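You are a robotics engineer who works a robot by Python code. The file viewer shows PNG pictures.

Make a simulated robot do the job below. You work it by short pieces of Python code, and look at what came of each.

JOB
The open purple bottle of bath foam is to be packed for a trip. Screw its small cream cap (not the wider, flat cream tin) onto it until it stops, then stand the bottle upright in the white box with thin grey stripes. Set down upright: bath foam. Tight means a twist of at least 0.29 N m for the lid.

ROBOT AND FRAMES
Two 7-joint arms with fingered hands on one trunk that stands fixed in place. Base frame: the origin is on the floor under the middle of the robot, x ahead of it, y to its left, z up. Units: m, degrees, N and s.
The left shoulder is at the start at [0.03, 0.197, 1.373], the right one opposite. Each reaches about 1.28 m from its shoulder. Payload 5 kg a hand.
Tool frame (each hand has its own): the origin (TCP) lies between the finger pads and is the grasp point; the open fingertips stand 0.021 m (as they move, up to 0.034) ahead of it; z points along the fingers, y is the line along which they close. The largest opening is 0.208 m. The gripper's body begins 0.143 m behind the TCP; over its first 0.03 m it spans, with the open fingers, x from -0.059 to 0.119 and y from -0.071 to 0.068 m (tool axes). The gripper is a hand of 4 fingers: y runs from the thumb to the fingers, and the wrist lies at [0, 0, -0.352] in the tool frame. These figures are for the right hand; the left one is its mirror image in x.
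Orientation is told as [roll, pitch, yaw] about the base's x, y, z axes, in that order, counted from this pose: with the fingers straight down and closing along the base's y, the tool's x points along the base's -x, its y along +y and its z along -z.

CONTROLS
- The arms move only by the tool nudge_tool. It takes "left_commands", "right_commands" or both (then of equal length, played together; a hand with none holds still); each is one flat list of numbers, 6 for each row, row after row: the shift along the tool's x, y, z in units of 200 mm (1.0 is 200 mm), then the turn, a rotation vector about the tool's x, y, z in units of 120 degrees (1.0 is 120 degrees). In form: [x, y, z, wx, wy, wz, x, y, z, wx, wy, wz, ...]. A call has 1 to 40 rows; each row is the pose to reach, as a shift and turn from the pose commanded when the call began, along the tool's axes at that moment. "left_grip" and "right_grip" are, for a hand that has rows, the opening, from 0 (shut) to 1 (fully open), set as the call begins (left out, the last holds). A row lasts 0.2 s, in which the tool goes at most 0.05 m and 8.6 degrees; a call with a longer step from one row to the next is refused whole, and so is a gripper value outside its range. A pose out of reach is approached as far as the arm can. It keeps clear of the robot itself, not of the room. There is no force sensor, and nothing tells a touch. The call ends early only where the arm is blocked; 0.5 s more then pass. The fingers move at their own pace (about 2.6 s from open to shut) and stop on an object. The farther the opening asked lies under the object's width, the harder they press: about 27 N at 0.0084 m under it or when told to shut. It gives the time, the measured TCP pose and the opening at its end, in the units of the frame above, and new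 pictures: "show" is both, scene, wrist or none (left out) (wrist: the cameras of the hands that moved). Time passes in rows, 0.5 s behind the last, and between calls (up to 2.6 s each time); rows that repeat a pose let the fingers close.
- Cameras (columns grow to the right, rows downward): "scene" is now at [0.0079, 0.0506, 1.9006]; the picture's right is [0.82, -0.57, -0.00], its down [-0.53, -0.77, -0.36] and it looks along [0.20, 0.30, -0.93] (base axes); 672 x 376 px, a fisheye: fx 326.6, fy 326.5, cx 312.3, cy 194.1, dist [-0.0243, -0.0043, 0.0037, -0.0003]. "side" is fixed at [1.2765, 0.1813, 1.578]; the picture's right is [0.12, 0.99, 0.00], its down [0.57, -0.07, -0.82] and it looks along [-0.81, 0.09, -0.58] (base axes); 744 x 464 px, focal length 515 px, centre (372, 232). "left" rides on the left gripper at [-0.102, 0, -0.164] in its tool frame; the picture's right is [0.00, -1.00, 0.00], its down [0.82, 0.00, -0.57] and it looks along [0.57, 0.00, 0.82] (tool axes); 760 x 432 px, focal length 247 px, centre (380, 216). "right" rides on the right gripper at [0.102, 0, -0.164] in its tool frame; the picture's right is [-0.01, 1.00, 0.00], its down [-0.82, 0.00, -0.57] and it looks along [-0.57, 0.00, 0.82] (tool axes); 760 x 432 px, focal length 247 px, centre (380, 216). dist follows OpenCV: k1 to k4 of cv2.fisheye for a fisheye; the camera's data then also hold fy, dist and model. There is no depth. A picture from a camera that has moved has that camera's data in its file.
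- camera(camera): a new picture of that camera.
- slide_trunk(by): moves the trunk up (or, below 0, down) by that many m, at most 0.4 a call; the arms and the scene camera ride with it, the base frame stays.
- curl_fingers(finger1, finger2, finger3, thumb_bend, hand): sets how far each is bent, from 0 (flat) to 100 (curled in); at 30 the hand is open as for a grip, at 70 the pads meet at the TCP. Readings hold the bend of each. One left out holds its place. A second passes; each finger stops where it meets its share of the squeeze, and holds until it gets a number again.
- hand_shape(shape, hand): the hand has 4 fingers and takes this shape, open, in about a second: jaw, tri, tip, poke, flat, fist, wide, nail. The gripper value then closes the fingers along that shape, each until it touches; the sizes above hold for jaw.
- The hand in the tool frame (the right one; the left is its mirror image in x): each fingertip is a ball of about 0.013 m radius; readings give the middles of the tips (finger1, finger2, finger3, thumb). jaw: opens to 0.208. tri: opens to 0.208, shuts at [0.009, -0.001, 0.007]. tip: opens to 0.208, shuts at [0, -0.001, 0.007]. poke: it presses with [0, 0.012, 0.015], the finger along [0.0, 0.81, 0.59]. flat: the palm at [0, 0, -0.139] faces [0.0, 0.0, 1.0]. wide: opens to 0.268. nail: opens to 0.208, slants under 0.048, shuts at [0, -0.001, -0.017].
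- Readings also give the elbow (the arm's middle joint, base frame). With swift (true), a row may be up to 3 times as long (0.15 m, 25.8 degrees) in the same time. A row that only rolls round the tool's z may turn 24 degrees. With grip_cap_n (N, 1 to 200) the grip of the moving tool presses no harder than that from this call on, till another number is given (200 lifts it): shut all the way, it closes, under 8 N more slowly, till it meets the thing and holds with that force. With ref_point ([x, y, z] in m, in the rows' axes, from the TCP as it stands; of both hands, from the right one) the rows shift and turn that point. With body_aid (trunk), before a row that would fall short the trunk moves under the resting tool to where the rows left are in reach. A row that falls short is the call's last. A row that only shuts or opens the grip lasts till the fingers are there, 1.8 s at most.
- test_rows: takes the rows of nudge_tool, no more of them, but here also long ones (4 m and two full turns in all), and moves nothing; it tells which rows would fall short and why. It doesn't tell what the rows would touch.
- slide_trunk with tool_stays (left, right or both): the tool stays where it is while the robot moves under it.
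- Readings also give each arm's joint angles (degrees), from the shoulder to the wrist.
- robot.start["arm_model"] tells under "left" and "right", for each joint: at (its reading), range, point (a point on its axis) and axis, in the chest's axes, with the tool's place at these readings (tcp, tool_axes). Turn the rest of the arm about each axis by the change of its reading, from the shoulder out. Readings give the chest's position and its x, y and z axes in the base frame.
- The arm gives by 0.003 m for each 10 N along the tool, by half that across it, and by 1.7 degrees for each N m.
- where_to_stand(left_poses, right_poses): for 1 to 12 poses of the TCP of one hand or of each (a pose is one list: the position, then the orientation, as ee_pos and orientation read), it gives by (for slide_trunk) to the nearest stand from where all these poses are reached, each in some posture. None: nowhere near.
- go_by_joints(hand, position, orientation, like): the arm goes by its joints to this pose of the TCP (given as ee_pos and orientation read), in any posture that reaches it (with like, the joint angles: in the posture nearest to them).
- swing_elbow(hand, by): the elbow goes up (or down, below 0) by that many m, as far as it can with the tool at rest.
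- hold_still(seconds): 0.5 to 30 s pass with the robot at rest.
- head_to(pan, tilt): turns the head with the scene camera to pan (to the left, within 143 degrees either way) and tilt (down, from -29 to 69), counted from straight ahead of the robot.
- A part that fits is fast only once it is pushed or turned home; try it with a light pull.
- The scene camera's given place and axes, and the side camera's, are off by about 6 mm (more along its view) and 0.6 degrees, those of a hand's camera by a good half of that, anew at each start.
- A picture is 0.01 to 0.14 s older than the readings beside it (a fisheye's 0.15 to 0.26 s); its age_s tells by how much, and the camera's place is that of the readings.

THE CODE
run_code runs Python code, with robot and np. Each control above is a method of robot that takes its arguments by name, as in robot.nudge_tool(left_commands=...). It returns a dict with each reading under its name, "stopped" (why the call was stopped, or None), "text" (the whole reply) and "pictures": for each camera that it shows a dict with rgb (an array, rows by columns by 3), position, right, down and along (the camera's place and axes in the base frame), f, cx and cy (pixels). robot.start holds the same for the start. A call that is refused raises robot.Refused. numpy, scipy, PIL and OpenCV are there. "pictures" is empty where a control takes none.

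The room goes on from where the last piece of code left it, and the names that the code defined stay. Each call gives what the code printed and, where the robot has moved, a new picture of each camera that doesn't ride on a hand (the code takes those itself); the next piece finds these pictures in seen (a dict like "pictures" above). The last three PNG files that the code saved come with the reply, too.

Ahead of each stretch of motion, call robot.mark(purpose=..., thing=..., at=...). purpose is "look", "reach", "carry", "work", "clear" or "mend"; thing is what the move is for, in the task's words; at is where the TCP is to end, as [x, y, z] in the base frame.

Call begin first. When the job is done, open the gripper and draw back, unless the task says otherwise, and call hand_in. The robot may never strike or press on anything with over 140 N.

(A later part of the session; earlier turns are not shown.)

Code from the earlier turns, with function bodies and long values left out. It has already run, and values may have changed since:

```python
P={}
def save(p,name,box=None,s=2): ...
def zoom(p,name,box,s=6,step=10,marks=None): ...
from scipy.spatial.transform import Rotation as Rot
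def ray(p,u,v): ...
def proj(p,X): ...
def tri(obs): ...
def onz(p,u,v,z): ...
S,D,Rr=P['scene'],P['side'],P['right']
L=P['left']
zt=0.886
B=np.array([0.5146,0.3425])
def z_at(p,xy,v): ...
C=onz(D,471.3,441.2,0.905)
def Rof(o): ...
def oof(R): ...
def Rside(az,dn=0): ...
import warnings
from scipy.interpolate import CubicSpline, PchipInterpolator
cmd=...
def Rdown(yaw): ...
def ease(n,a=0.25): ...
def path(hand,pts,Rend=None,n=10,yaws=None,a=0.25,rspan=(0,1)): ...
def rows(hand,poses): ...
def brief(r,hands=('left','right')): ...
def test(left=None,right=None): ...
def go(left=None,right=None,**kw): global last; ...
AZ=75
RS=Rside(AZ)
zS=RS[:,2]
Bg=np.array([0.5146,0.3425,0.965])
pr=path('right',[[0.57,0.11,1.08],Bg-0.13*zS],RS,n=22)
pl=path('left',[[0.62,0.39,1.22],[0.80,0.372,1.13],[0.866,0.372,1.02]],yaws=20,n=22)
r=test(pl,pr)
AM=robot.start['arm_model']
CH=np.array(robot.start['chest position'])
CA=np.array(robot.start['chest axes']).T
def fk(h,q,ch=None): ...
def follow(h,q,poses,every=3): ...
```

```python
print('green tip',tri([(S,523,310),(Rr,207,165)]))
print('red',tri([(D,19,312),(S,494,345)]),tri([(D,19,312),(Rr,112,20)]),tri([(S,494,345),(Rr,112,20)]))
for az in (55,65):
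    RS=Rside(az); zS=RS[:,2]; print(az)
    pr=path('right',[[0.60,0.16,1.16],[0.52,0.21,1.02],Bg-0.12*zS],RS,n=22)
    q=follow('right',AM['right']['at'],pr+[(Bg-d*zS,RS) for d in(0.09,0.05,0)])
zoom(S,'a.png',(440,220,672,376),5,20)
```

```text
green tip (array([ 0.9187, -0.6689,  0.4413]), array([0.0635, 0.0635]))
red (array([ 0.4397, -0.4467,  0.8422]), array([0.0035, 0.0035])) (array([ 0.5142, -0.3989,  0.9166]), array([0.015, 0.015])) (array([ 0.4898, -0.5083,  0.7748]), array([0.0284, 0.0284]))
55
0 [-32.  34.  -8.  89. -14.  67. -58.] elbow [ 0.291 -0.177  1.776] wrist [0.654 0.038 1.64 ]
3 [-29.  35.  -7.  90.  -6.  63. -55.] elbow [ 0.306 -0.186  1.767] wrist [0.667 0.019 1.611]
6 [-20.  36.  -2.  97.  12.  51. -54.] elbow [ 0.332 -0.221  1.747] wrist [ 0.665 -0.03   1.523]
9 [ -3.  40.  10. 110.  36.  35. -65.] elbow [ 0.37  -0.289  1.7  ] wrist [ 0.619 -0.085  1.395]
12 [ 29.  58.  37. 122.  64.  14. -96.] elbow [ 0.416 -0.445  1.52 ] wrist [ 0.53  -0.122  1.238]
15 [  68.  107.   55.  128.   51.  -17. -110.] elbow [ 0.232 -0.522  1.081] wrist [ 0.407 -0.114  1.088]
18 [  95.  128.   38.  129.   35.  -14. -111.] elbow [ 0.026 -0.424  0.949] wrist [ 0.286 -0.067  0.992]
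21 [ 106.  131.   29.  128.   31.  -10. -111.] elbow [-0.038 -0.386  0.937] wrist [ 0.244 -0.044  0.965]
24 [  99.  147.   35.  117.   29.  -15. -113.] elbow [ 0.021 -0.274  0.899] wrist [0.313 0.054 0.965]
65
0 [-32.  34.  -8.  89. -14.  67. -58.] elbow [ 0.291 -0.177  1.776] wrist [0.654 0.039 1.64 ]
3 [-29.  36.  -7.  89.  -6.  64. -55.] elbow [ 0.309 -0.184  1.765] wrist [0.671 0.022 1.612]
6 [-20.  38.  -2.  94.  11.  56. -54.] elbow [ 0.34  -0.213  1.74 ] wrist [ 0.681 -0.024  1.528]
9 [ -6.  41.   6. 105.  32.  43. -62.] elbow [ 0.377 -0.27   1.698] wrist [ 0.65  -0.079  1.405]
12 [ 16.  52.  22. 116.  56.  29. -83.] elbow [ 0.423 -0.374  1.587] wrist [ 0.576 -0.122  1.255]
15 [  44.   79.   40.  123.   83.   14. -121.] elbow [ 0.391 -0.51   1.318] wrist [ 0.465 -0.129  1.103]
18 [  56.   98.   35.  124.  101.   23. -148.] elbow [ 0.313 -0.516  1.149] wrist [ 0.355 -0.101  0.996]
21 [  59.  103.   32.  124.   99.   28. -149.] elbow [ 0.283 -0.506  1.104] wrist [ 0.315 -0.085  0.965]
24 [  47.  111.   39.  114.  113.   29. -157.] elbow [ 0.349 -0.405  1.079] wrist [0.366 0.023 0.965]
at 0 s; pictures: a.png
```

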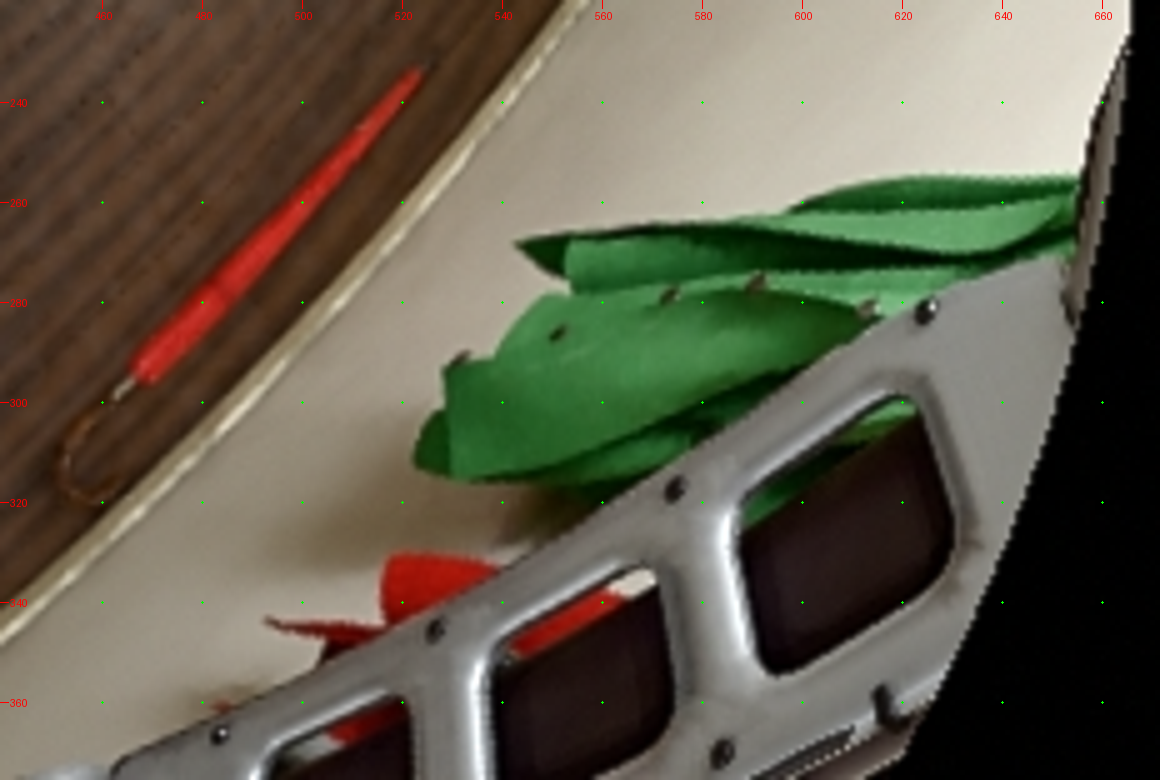

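```python
for az,via in ((90,[[0.63,0.18,1.17],[0.55,0.225,1.02]]),(97,[[0.64,0.19,1.17],[0.56,0.23,1.02]])):
    RS=Rside(az); zS=RS[:,2]; print(az)
    pr=path('right',via+[Bg-0.11*zS],RS,n=24)
    q=follow('right',AM['right']['at'],pr+[(Bg-d*zS,RS) for d in(0.08,0.04,0)])
    test(None,pr+[(Bg-d*zS,RS) for d in(0.08,0.04,0)])
```

```text
90
0 [-32.  34.  -8.  89. -14.  67. -58.] elbow [ 0.291 -0.176  1.776] wrist [0.655 0.04  1.64 ]
3 [-30.  37.  -7.  85.  -8.  68. -57.] elbow [ 0.316 -0.171  1.759] wrist [0.682 0.038 1.621]
6 [-24.  43.  -4.  82.   5.  68. -54.] elbow [ 0.361 -0.174  1.721] wrist [0.725 0.022 1.56 ]
9 [-15.  48.   1.  84.  19.  64. -53.] elbow [ 0.403 -0.198  1.677] wrist [ 0.745 -0.013  1.462]
12 [ -5.  54.   6.  90.  33.  57. -58.] elbow [ 0.44  -0.243  1.621] wrist [ 0.729 -0.06   1.339]
15 [  7.  62.  13.  98.  47.  51. -68.] elbow [ 0.471 -0.303  1.535] wrist [ 0.67  -0.098  1.197]
18 [ 20.  74.  19. 103.  58.  48. -80.] elbow [ 0.48  -0.365  1.41 ] wrist [ 0.587 -0.118  1.058]
21 [ 27.  83.  20. 104.  63.  48. -86.] elbow [ 0.466 -0.395  1.322] wrist [ 0.527 -0.12   0.979]
24 [ 27.  86.  22. 103.  66.  46. -89.] elbow [ 0.468 -0.382  1.295] wrist [ 0.515 -0.09   0.965]
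26 [ 22.  92.  26. 100.  70.  41. -91.] elbow [ 0.48  -0.332  1.268] wrist [ 0.515 -0.01   0.965]
right rows 27 max step [0.04  6.667]
every row is in reach
right fingertips at the last pose, as now bent (base frame): [[0.629, 0.35, 1.004], [0.629, 0.35, 0.967], [0.629, 0.35, 0.93], [0.394, 0.347, 0.966]]
97
0 [-32.  34.  -8.  89. -14.  67. -58.] elbow [ 0.292 -0.176  1.776] wrist [0.655 0.04  1.64 ]
3 [-30.  38.  -7.  85.  -8.  69. -57.] elbow [ 0.318 -0.168  1.757] wrist [0.684 0.042 1.622]
6 [-24.  45.  -4.  79.   5.  71. -54.] elbow [ 0.368 -0.164  1.714] wrist [0.734 0.035 1.563]
9 [-17.  51.   1.  78.  17.  69. -52.] elbow [ 0.415 -0.181  1.662] wrist [0.767 0.006 1.467]
12 [ -7.  57.   5.  82.  30.  64. -55.] elbow [ 0.452 -0.219  1.604] wrist [ 0.764 -0.04   1.345]
15 [  3.  64.  11.  90.  42.  58. -62.] elbow [ 0.48  -0.271  1.528] wrist [ 0.713 -0.079  1.203]
18 [ 14.  75.  15.  95.  52.  55. -71.] elbow [ 0.492 -0.327  1.419] wrist [ 0.637 -0.107  1.061]
21 [ 21.  82.  17.  96.  57.  55. -76.] elbow [ 0.484 -0.354  1.341] wrist [ 0.582 -0.115  0.98 ]
24 [ 21.  85.  19.  96.  59.  54. -78.] elbow [ 0.486 -0.343  1.318] wrist [ 0.567 -0.086  0.965]
26 [ 16.  90.  22.  94.  63.  48. -80.] elbow [ 0.495 -0.296  1.296] wrist [ 0.557 -0.007  0.965]
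right rows 27 max step [0.04  6.447]
every row is in reach
right fingertips at the last pose, as now bent (base frame): [[0.627, 0.365, 1.004], [0.627, 0.365, 0.967], [0.627, 0.364, 0.93], [0.394, 0.333, 0.966]]
at 0 s; pictures: scene, side
```

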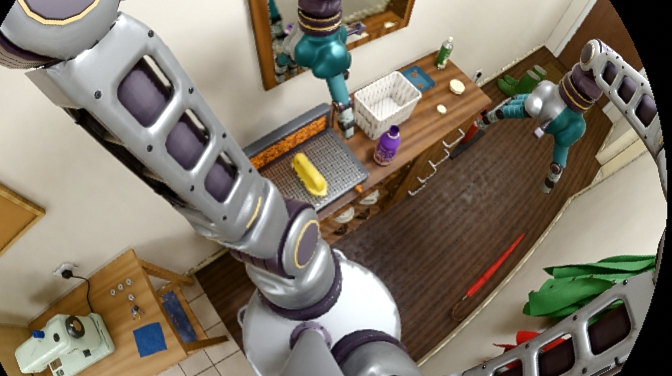

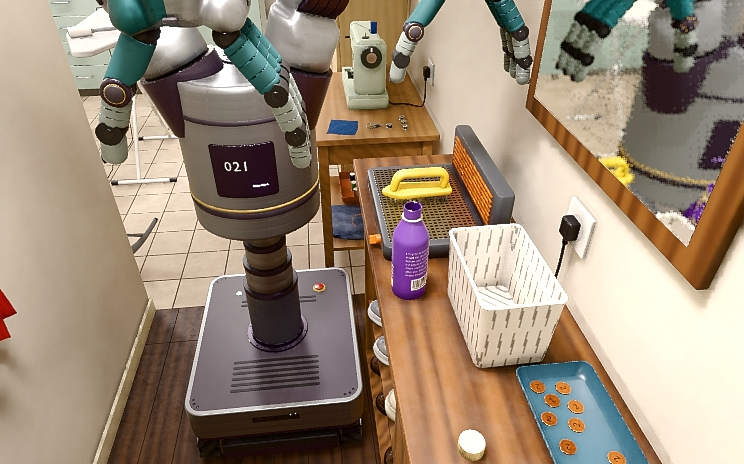

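```python
AZ=97; RS=Rside(AZ); zS=RS[:,2]
R0=cmd['right'][1]; Rm=R0@Rot.from_rotvec(Rot.from_matrix(R0.T@RS).as_rotvec()*0.58).as_matrix()
pr=path('right',[[0.615,0.165,1.11]],Rm,n=17)
pl=path('left',[[0.60,0.405,1.22],[0.845,0.372,1.10]],yaws=12,n=17,a=0.2)
r=test(pl,pr)
if 'every row is in reach' in r['text']:
    robot.mark(purpose='reach',thing='small cream cap (left hand) and bath foam bottle (right hand)',at=[0.866,0.372,0.915])
    r=go(pl,pr,right_grip=0.66)
    r=robot.hand_shape(shape='tip',hand='left'); brief(r)
    L1=robot.camera(camera='left')['pictures']['left']; R1=robot.camera(camera='right')['pictures']['right']
    save(L1,'a.png');save(R1,'b.png')
```

```text
left rows 17 max step [0.043 0.882]
right rows 17 max step [0.017 5.279]
every row is in reach
left fingertips at the last pose, as now bent (base frame): [[0.856, 0.492, 1.093], [0.82, 0.485, 1.093], [0.784, 0.477, 1.093], [0.869, 0.253, 1.095]]
right fingertips at the last pose, as now bent (base frame): [[0.672, 0.254, 1.169], [0.693, 0.243, 1.141], [0.714, 0.232, 1.113], [0.525, 0.094, 1.073]]
left rows 17 max step [0.043 0.882]
right rows 17 max step [0.017 5.279]
t 4.6 stopped None
left [0.8451, 0.37, 1.1003] [-0.4, 0.0, 12.1] open 0.2078 bend [30.0, 30.0, 30.0, 30.0] 
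  J [14.0, 50.5, 9.1, 62.8, -29.2, 66.6, 105.4] elbow [0.4153, 0.3748, 1.5987] 
  tips [[-0.037, 0.1169, 0.0085], [0.0004, 0.1166, 0.0078], [0.0366, 0.1171, 0.0079], [0.0, -0.1203, 0.0059]]
right [0.6136, 0.1639, 1.1111] [27.7, 49.6, -27.4] open 0.1361 bend [44.0, 44.0, 44.0, 44.0] 
  J [-3.1, 55.2, 4.8, 87.8, 31.5, 62.9, -59.7] elbow [0.4446, -0.2537, 1.6071] 
  tips [[0.037, 0.0811, 0.008], [0.0001, 0.081, 0.0076], [-0.0366, 0.0805, 0.0084], [0.0004, -0.0835, 0.0064]]
chest [0.0063, 0.0007, 1.3716]
t 5.5 stopped None
left [0.8452, 0.3701, 1.1001] [-0.3, 0.0, 12.1] open 0.2079 bend [2.0, 30.0, 2.0, 24.0] 
  J [14.0, 50.5, 9.1, 62.8, -29.2, 66.6, 105.4] elbow [0.4153, 0.3748, 1.5987] 
  tips [[-0.0362, 0.1581, -0.0142], [0.0004, 0.1166, 0.0078], [0.0374, 0.1584, -0.0137], [0.0, -0.1203, 0.0059]]
right [0.6137, 0.1641, 1.1107] [27.6, 49.7, -27.4] open 0.1361 bend [44.0, 44.0, 44.0, 44.0] 
  J [-3.2, 55.3, 4.8, 87.8, 31.5, 63.0, -59.6] elbow [0.4468, -0.2511, 1.6058] 
  tips [[0.037, 0.0811, 0.008], [0.0001, 0.081, 0.0076], [-0.0366, 0.0805, 0.0084], [0.0004, -0.0835, 0.0064]]
chest [0.0065, 0.0008, 1.3716]
at 6 s; pictures: scene, side, a.png, b.png
```

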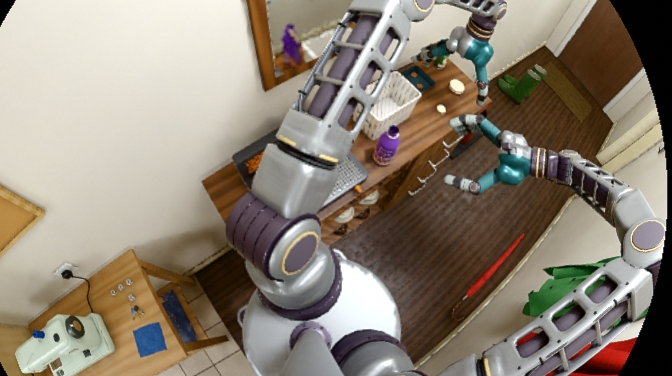

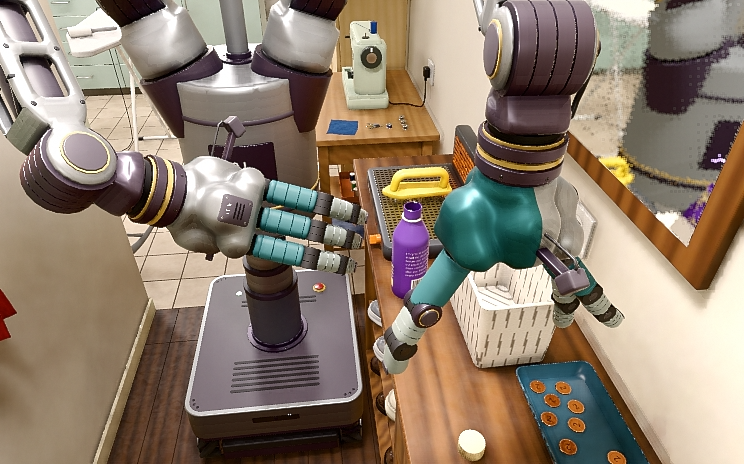

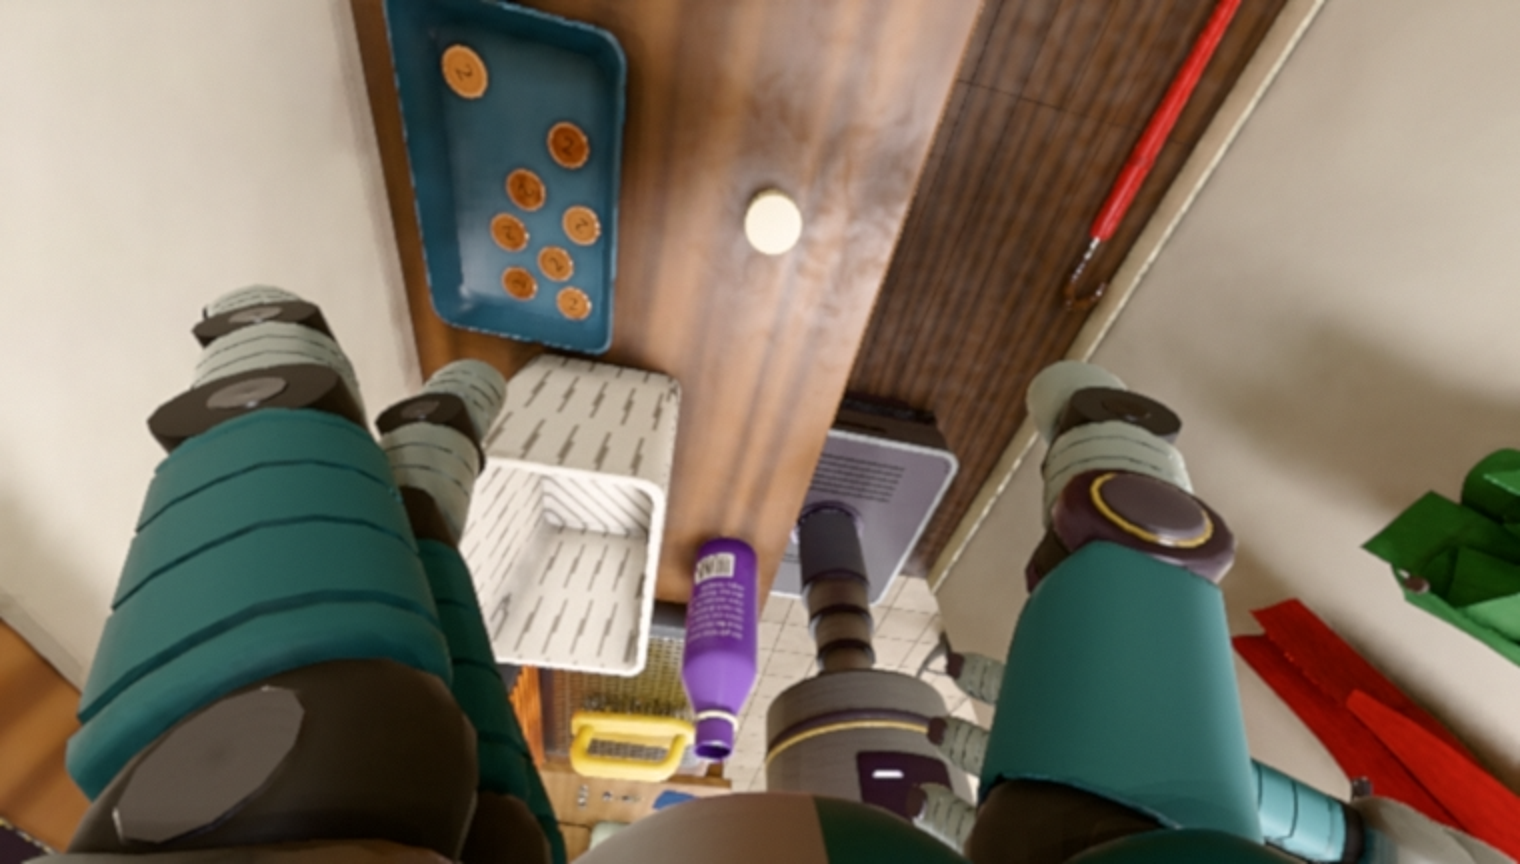

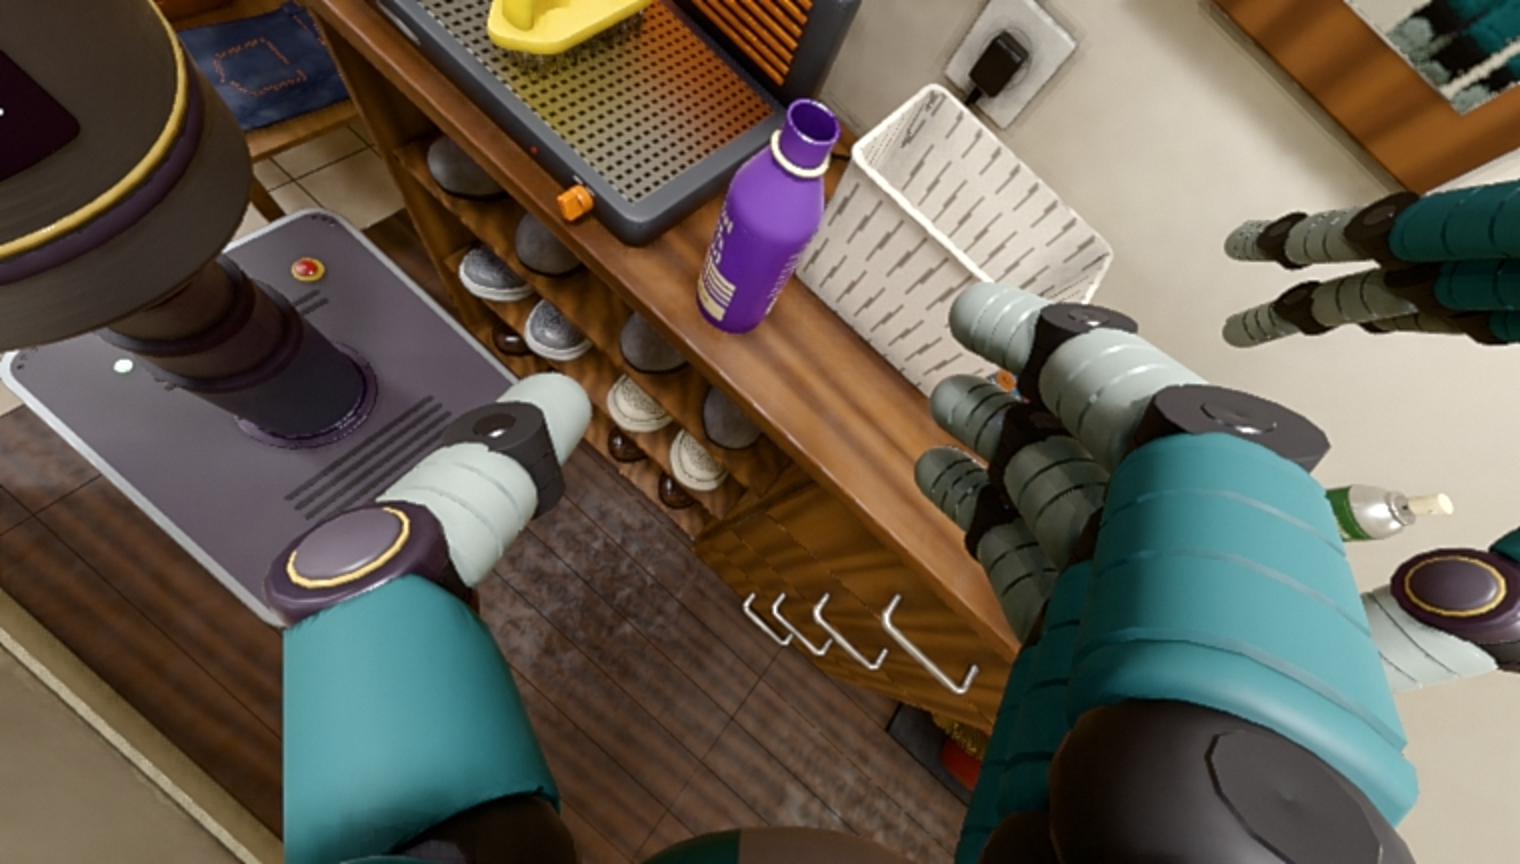

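```python
zoom(L1,'a.png',(362,85,412,135),18,5)
zoom(R1,'b.png',(335,40,435,175),8,5)
zoom(L1,'c.png',(325,260,395,390),8,5)
```

```text
at 6 s; pictures: a.png, b.png, c.png
```

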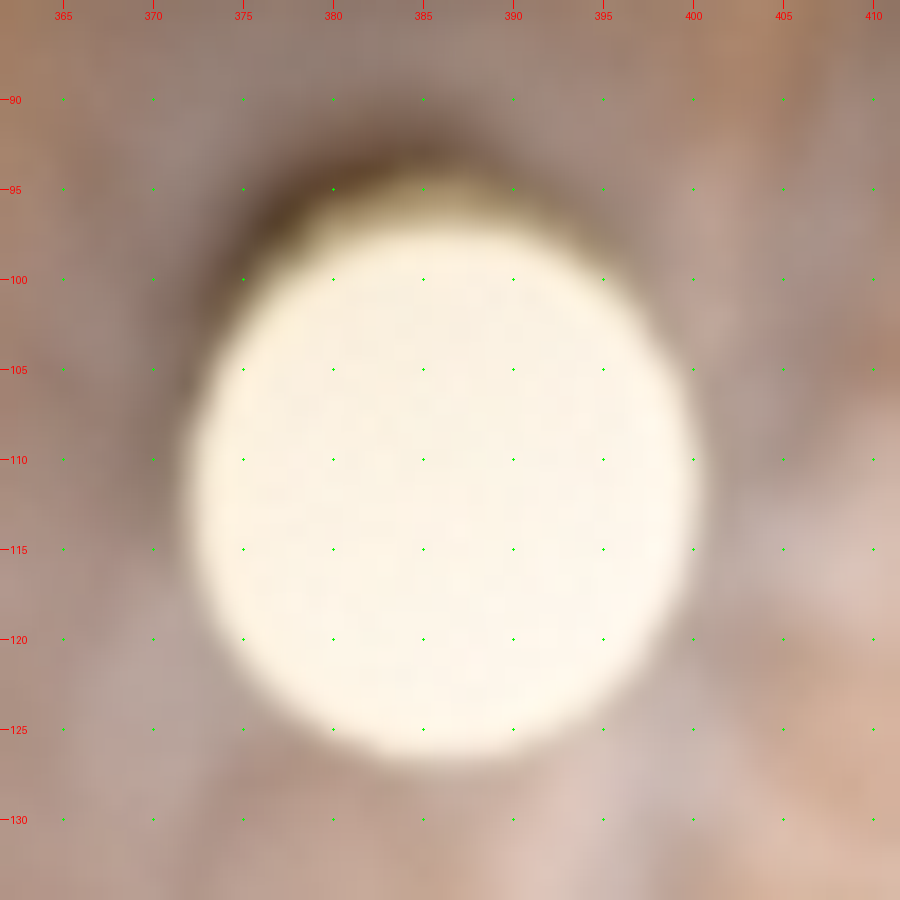

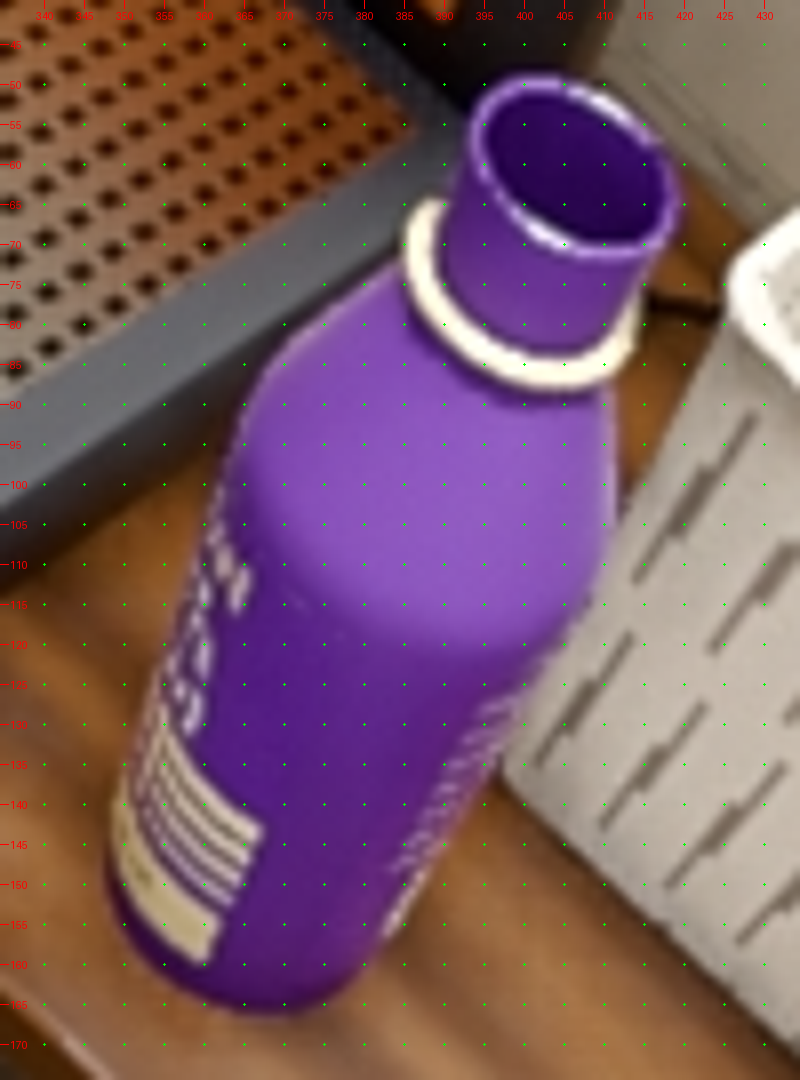

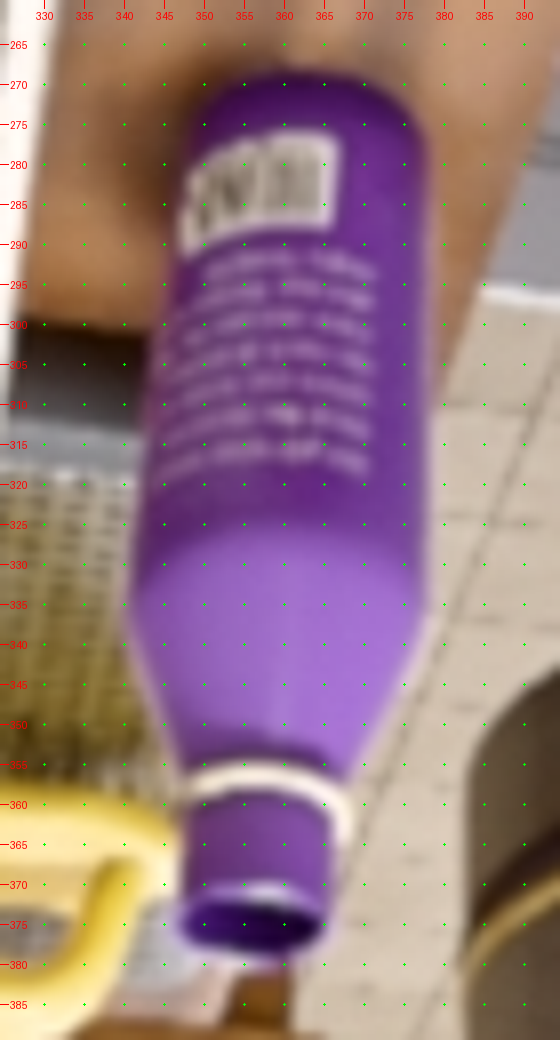

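```python
print('mouth',tri([(R1,406.3,60.3),(L1,356,375.2),(Rr,641,9)]),tri([(R1,406.3,60.3),(L1,356,375.2)]))
print('cap',tri([(L1,386.2,112),(D,471.3,441.2),(S,441.3,108.2),(Rr,508,196)]))
for z in(0.90,0.905,0.91): print(onz(L1,386.2,112,z), np.linalg.norm(onz(L1,372.2,112,z)-onz(L1,400.3,112,z)))
for z in (0.885,0.89): print('bottle base',onz(R1,365,150,z),onz(L1,363,280.5,z), 'box corner', onz(R1,397,137,z))
Bg=np.array([0.514,0.342,0.96])
pr=path('right',[[0.555,0.215,1.01],Bg-0.10*zS],RS,n=13)
pl=path('left',[[0.862,0.371,1.03],[0.866,0.371,0.965]],n=13)
r=test(pl,pr)
q=follow('right',last['right_joint angles'],pr)
```

```text
mouth (array([0.5186, 0.3385, 1.0861]), array([0.0015, 0.0013, 0.0004])) (array([0.5183, 0.3384, 1.0859]), array([0.0014, 0.0014]))
cap (array([0.8684, 0.3712, 0.9024]), array([0.0041, 0.004 , 0.0072, 0.0059]))
[0.871  0.3683 0.9   ] 0.03891874813038011
[0.872  0.3686 0.905 ] 0.038381937811340416
[0.873 0.369 0.91 ] 0.0378451274923007
bottle base [0.5158 0.3408 0.885 ] [0.5039 0.3363 0.885 ] box corner [0.5379 0.417  0.885 ]
bottle base [0.5171 0.3375 0.89  ] [0.5097 0.3371 0.89  ] box corner [0.5389 0.4127 0.89  ]
left rows 13 max step [0.014 0.   ]
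right rows 13 max step [0.02  4.999]
every row is in reach
left fingertips at the last pose, as now bent (base frame): [[0.869, 0.531, 0.98], [0.841, 0.484, 0.958], [0.796, 0.516, 0.98], [0.89, 0.252, 0.96]]
right fingertips at the last pose, as now bent (base frame): [[0.604, 0.26, 0.999], [0.604, 0.26, 0.962], [0.604, 0.26, 0.925], [0.44, 0.237, 0.962]]
0 [ -3.  57.   5.  86.  32.  63. -59.] elbow [ 0.454 -0.251  1.595] wrist [ 0.75  -0.091  1.306]
3 [  3.  61.   8.  90.  39.  60. -63.] elbow [ 0.47  -0.277  1.55 ] wrist [ 0.721 -0.107  1.226]
6 [ 10.  69.  12.  94.  48.  57. -69.] elbow [ 0.487 -0.312  1.472] wrist [ 0.669 -0.118  1.116]
9 [ 18.  79.  16.  95.  56.  56. -75.] elbow [ 0.49  -0.341  1.372] wrist [ 0.603 -0.114  1.008]
12 [ 21.  85.  17.  95.  59.  56. -78.] elbow [ 0.484 -0.35   1.321] wrist [ 0.569 -0.107  0.96 ]
at 6 s; pictures: scene, side
```

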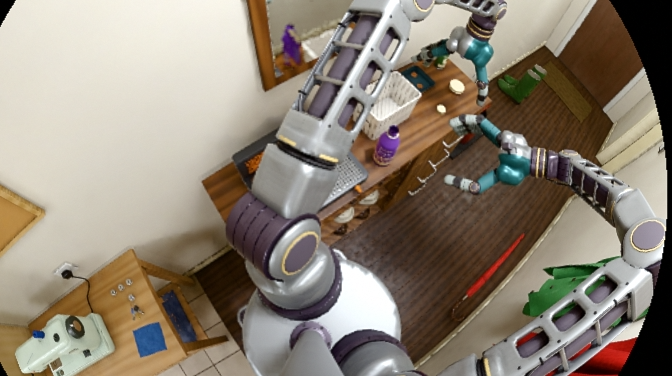

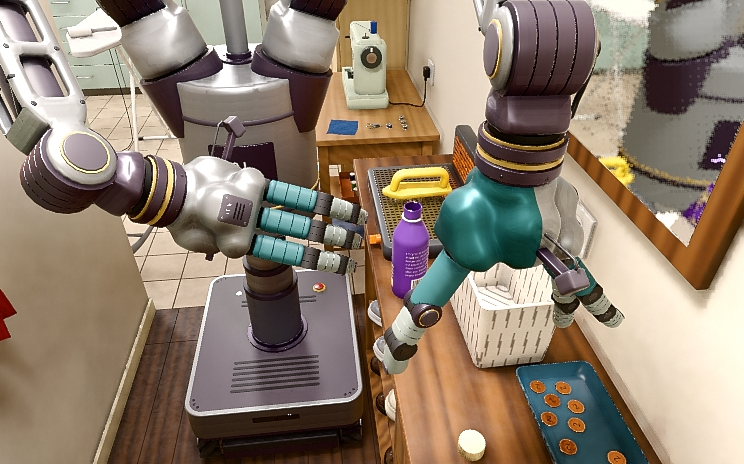

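```python
Bg=np.array([0.516,0.339,0.96])
pr=path('right',[[0.555,0.22,1.02],Bg-0.085*zS],RS,n=12)
pl=path('left',[[0.865,0.370,1.03],[0.870,0.369,0.95]],n=12)
robot.mark(purpose='reach',thing='small cream cap (left hand) and bath foam bottle (right hand)',at=[0.870,0.369,0.912])
r=go(pl,pr,left_grip=0.32)
L2=robot.camera(camera='left')['pictures']['left']; R2=robot.camera(camera='right')['pictures']['right']
save(L2,'a.png');save(R2,'b.png')
```

```text
left rows 12 max step [0.017 0.   ]
right rows 12 max step [0.022 5.415]
t 9.2 stopped None
left [0.8695, 0.3671, 0.9505] [0.0, 0.0, 12.2] open 0.0663 bend [3.0, 57.0, 3.0, 57.0] 
  J [15.4, 63.3, 7.1, 56.2, -30.4, 59.5, 105.0] elbow [0.4628, 0.3642, 1.4975] 
  tips [[-0.0362, 0.1581, -0.0142], [-0.0001, 0.0463, 0.0078], [0.0374, 0.1584, -0.0137], [0.0003, -0.0483, 0.0067]]
right [0.5258, 0.2532, 0.961] [62.9, 89.7, -20.0] open 0.1361 bend [44.0, 44.0, 44.0, 44.0] 
  J [20.8, 84.3, 17.5, 96.4, 59.4, 54.4, -79.0] elbow [0.484, -0.3486, 1.3249] 
  tips [[0.037, 0.0811, 0.008], [0.0001, 0.081, 0.0076], [-0.0366, 0.0805, 0.0084], [0.0004, -0.0835, 0.0064]]
chest [0.0062, 0.0022, 1.3704]
at 9 s; pictures: scene, side, a.png, b.png
```

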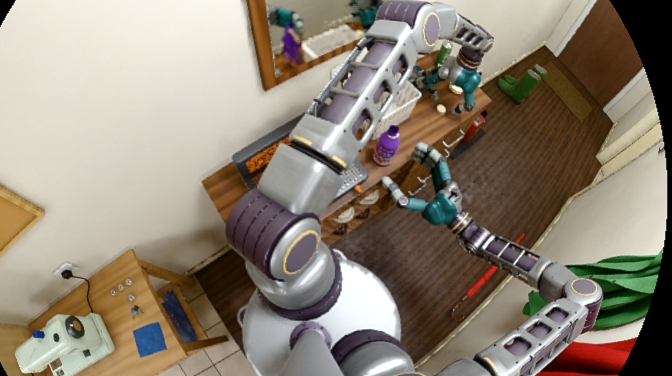

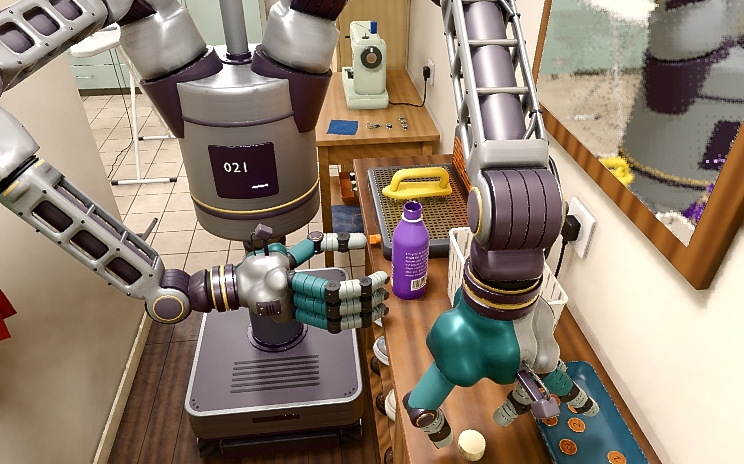

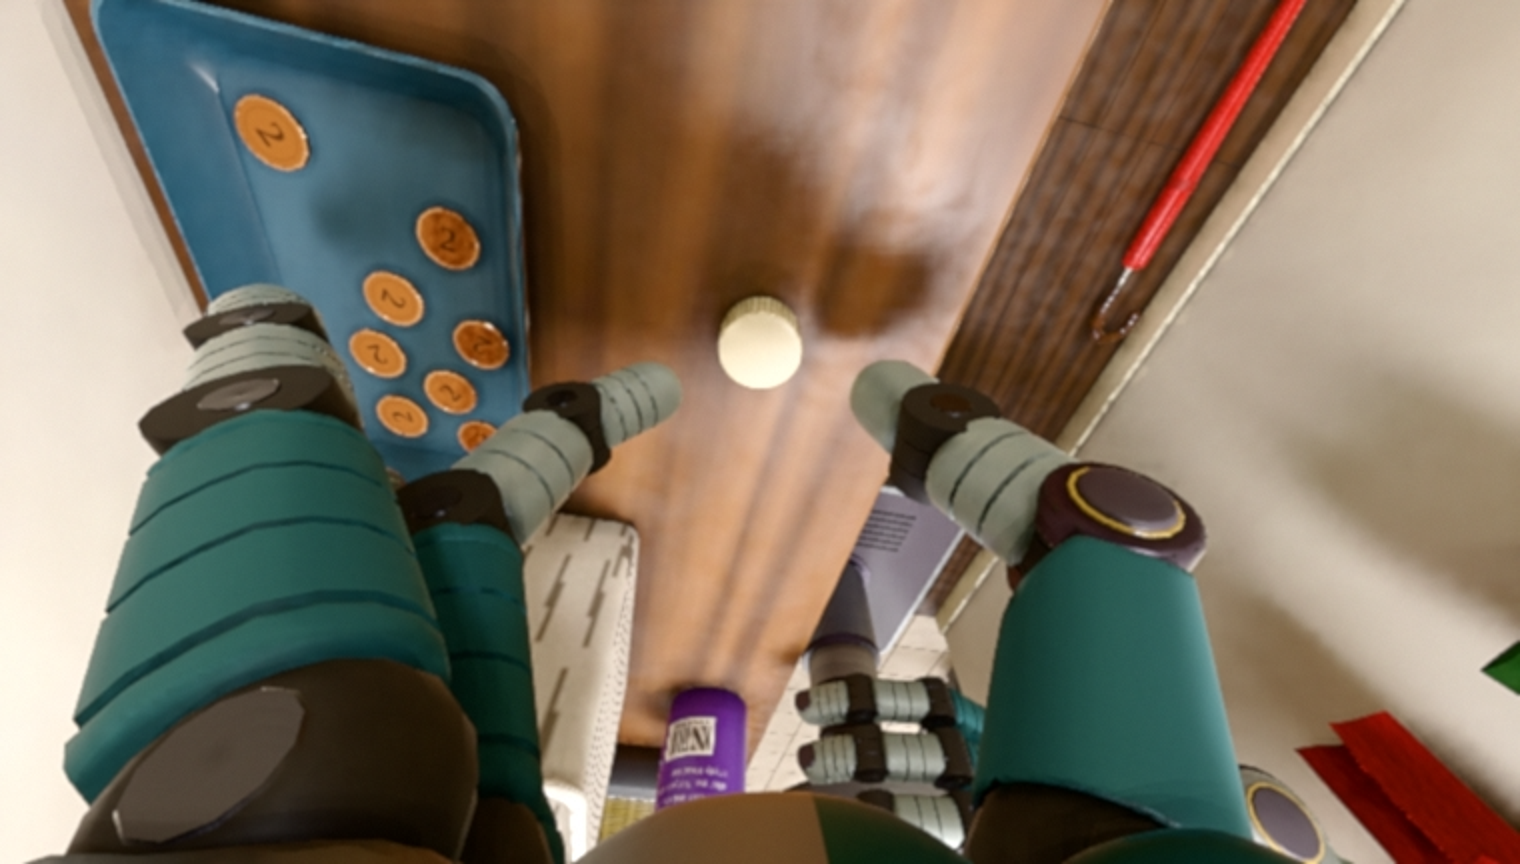

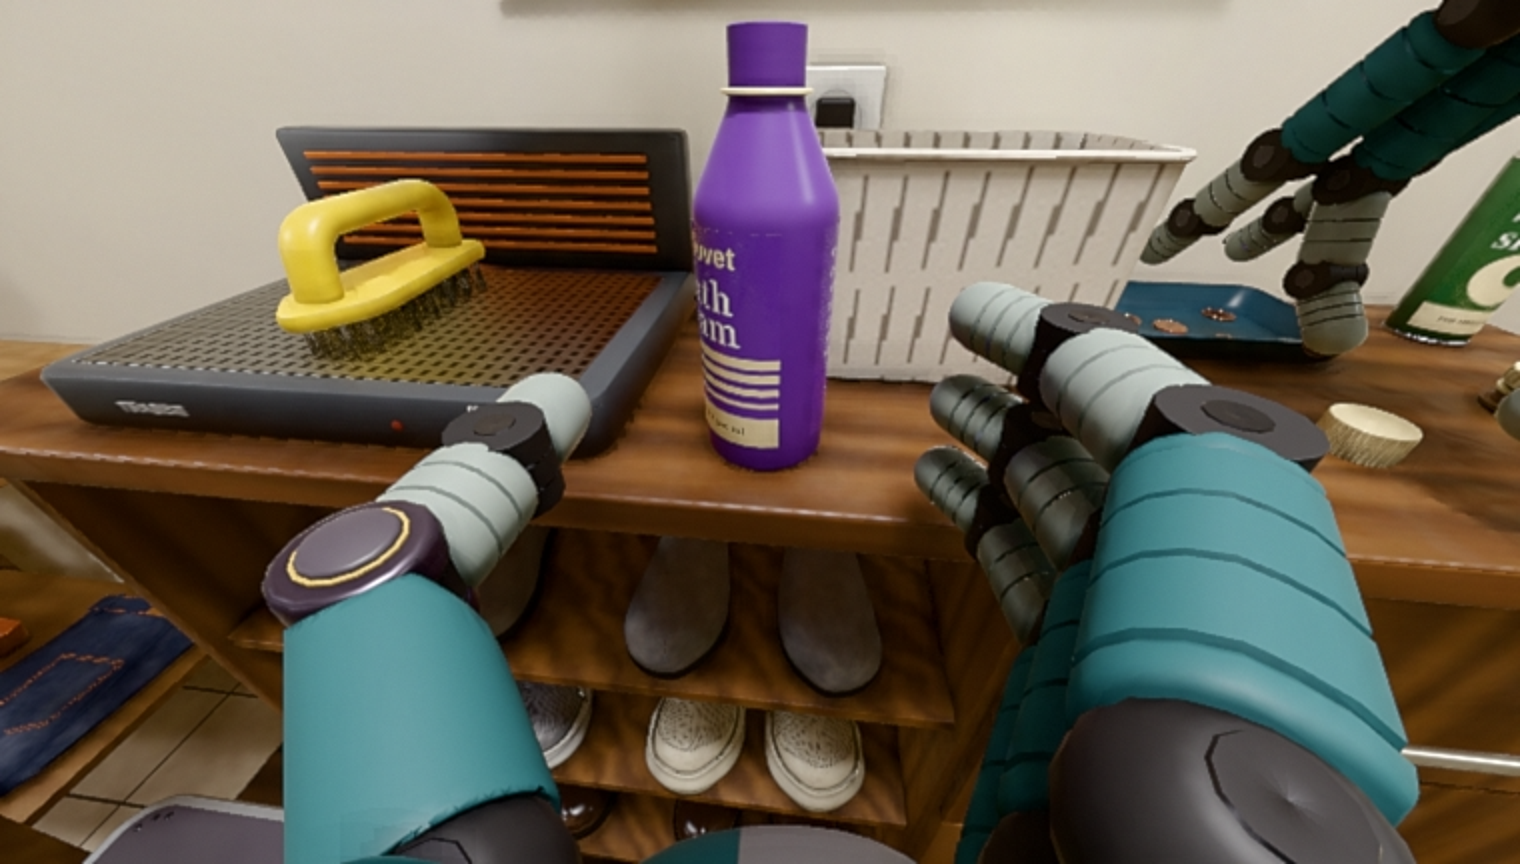

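```python
def tipsW(r,h): return np.array(r[h+'_ee_pos'])+np.array(r[h+'_fingertips'])@Rof(r[h+'_orientation']).T
def ballring(p,c,rad=0.013,n=40):
    d=c-p['position']; D_=np.linalg.norm(d); d/=D_; a=np.cross(d,[0.3,0.2,0.9]); a/=np.linalg.norm(a); b=np.cross(d,a); t=np.linspace(0,2*np.pi,n,endpoint=False)
    return proj(p,c+rad*(np.outer(np.cos(t),a)+np.outer(np.sin(t),b)))
def ring(c,rad,n=48):
    t=np.linspace(0,2*np.pi,n,endpoint=False); return np.array(c)+rad*np.c_[np.cos(t),np.sin(t),0*t]
r2=last
TL=tipsW(r2,'left'); TR=tipsW(r2,'right'); print(TL,TR)
zoom(L2,'a.png',(290,135,470,235),8,5,np.vstack([ballring(L2,TL[1]),ballring(L2,TL[3])]))
zoom(R2,'b.png',(560,90,760,250),7,5,np.vstack([ballring(R2,t) for t in TL]))
zoom(R2,'c.png',(240,0,540,270),4.5,10,np.vstack([ballring(R2,t) for t in TR]))
D2=seen['side']; S2=seen['scene']
```

```text
[[0.8715 0.5293 0.9647]
 [0.8598 0.4124 0.9427]
 [0.7995 0.514  0.9642]
 [0.8794 0.3198 0.9438]] [[0.6051 0.2712 0.9984]
 [0.6052 0.2708 0.9615]
 [0.6048 0.2714 0.9248]
 [0.4421 0.2492 0.961 ]]
at 9 s; pictures: a.png, b.png, c.png
```

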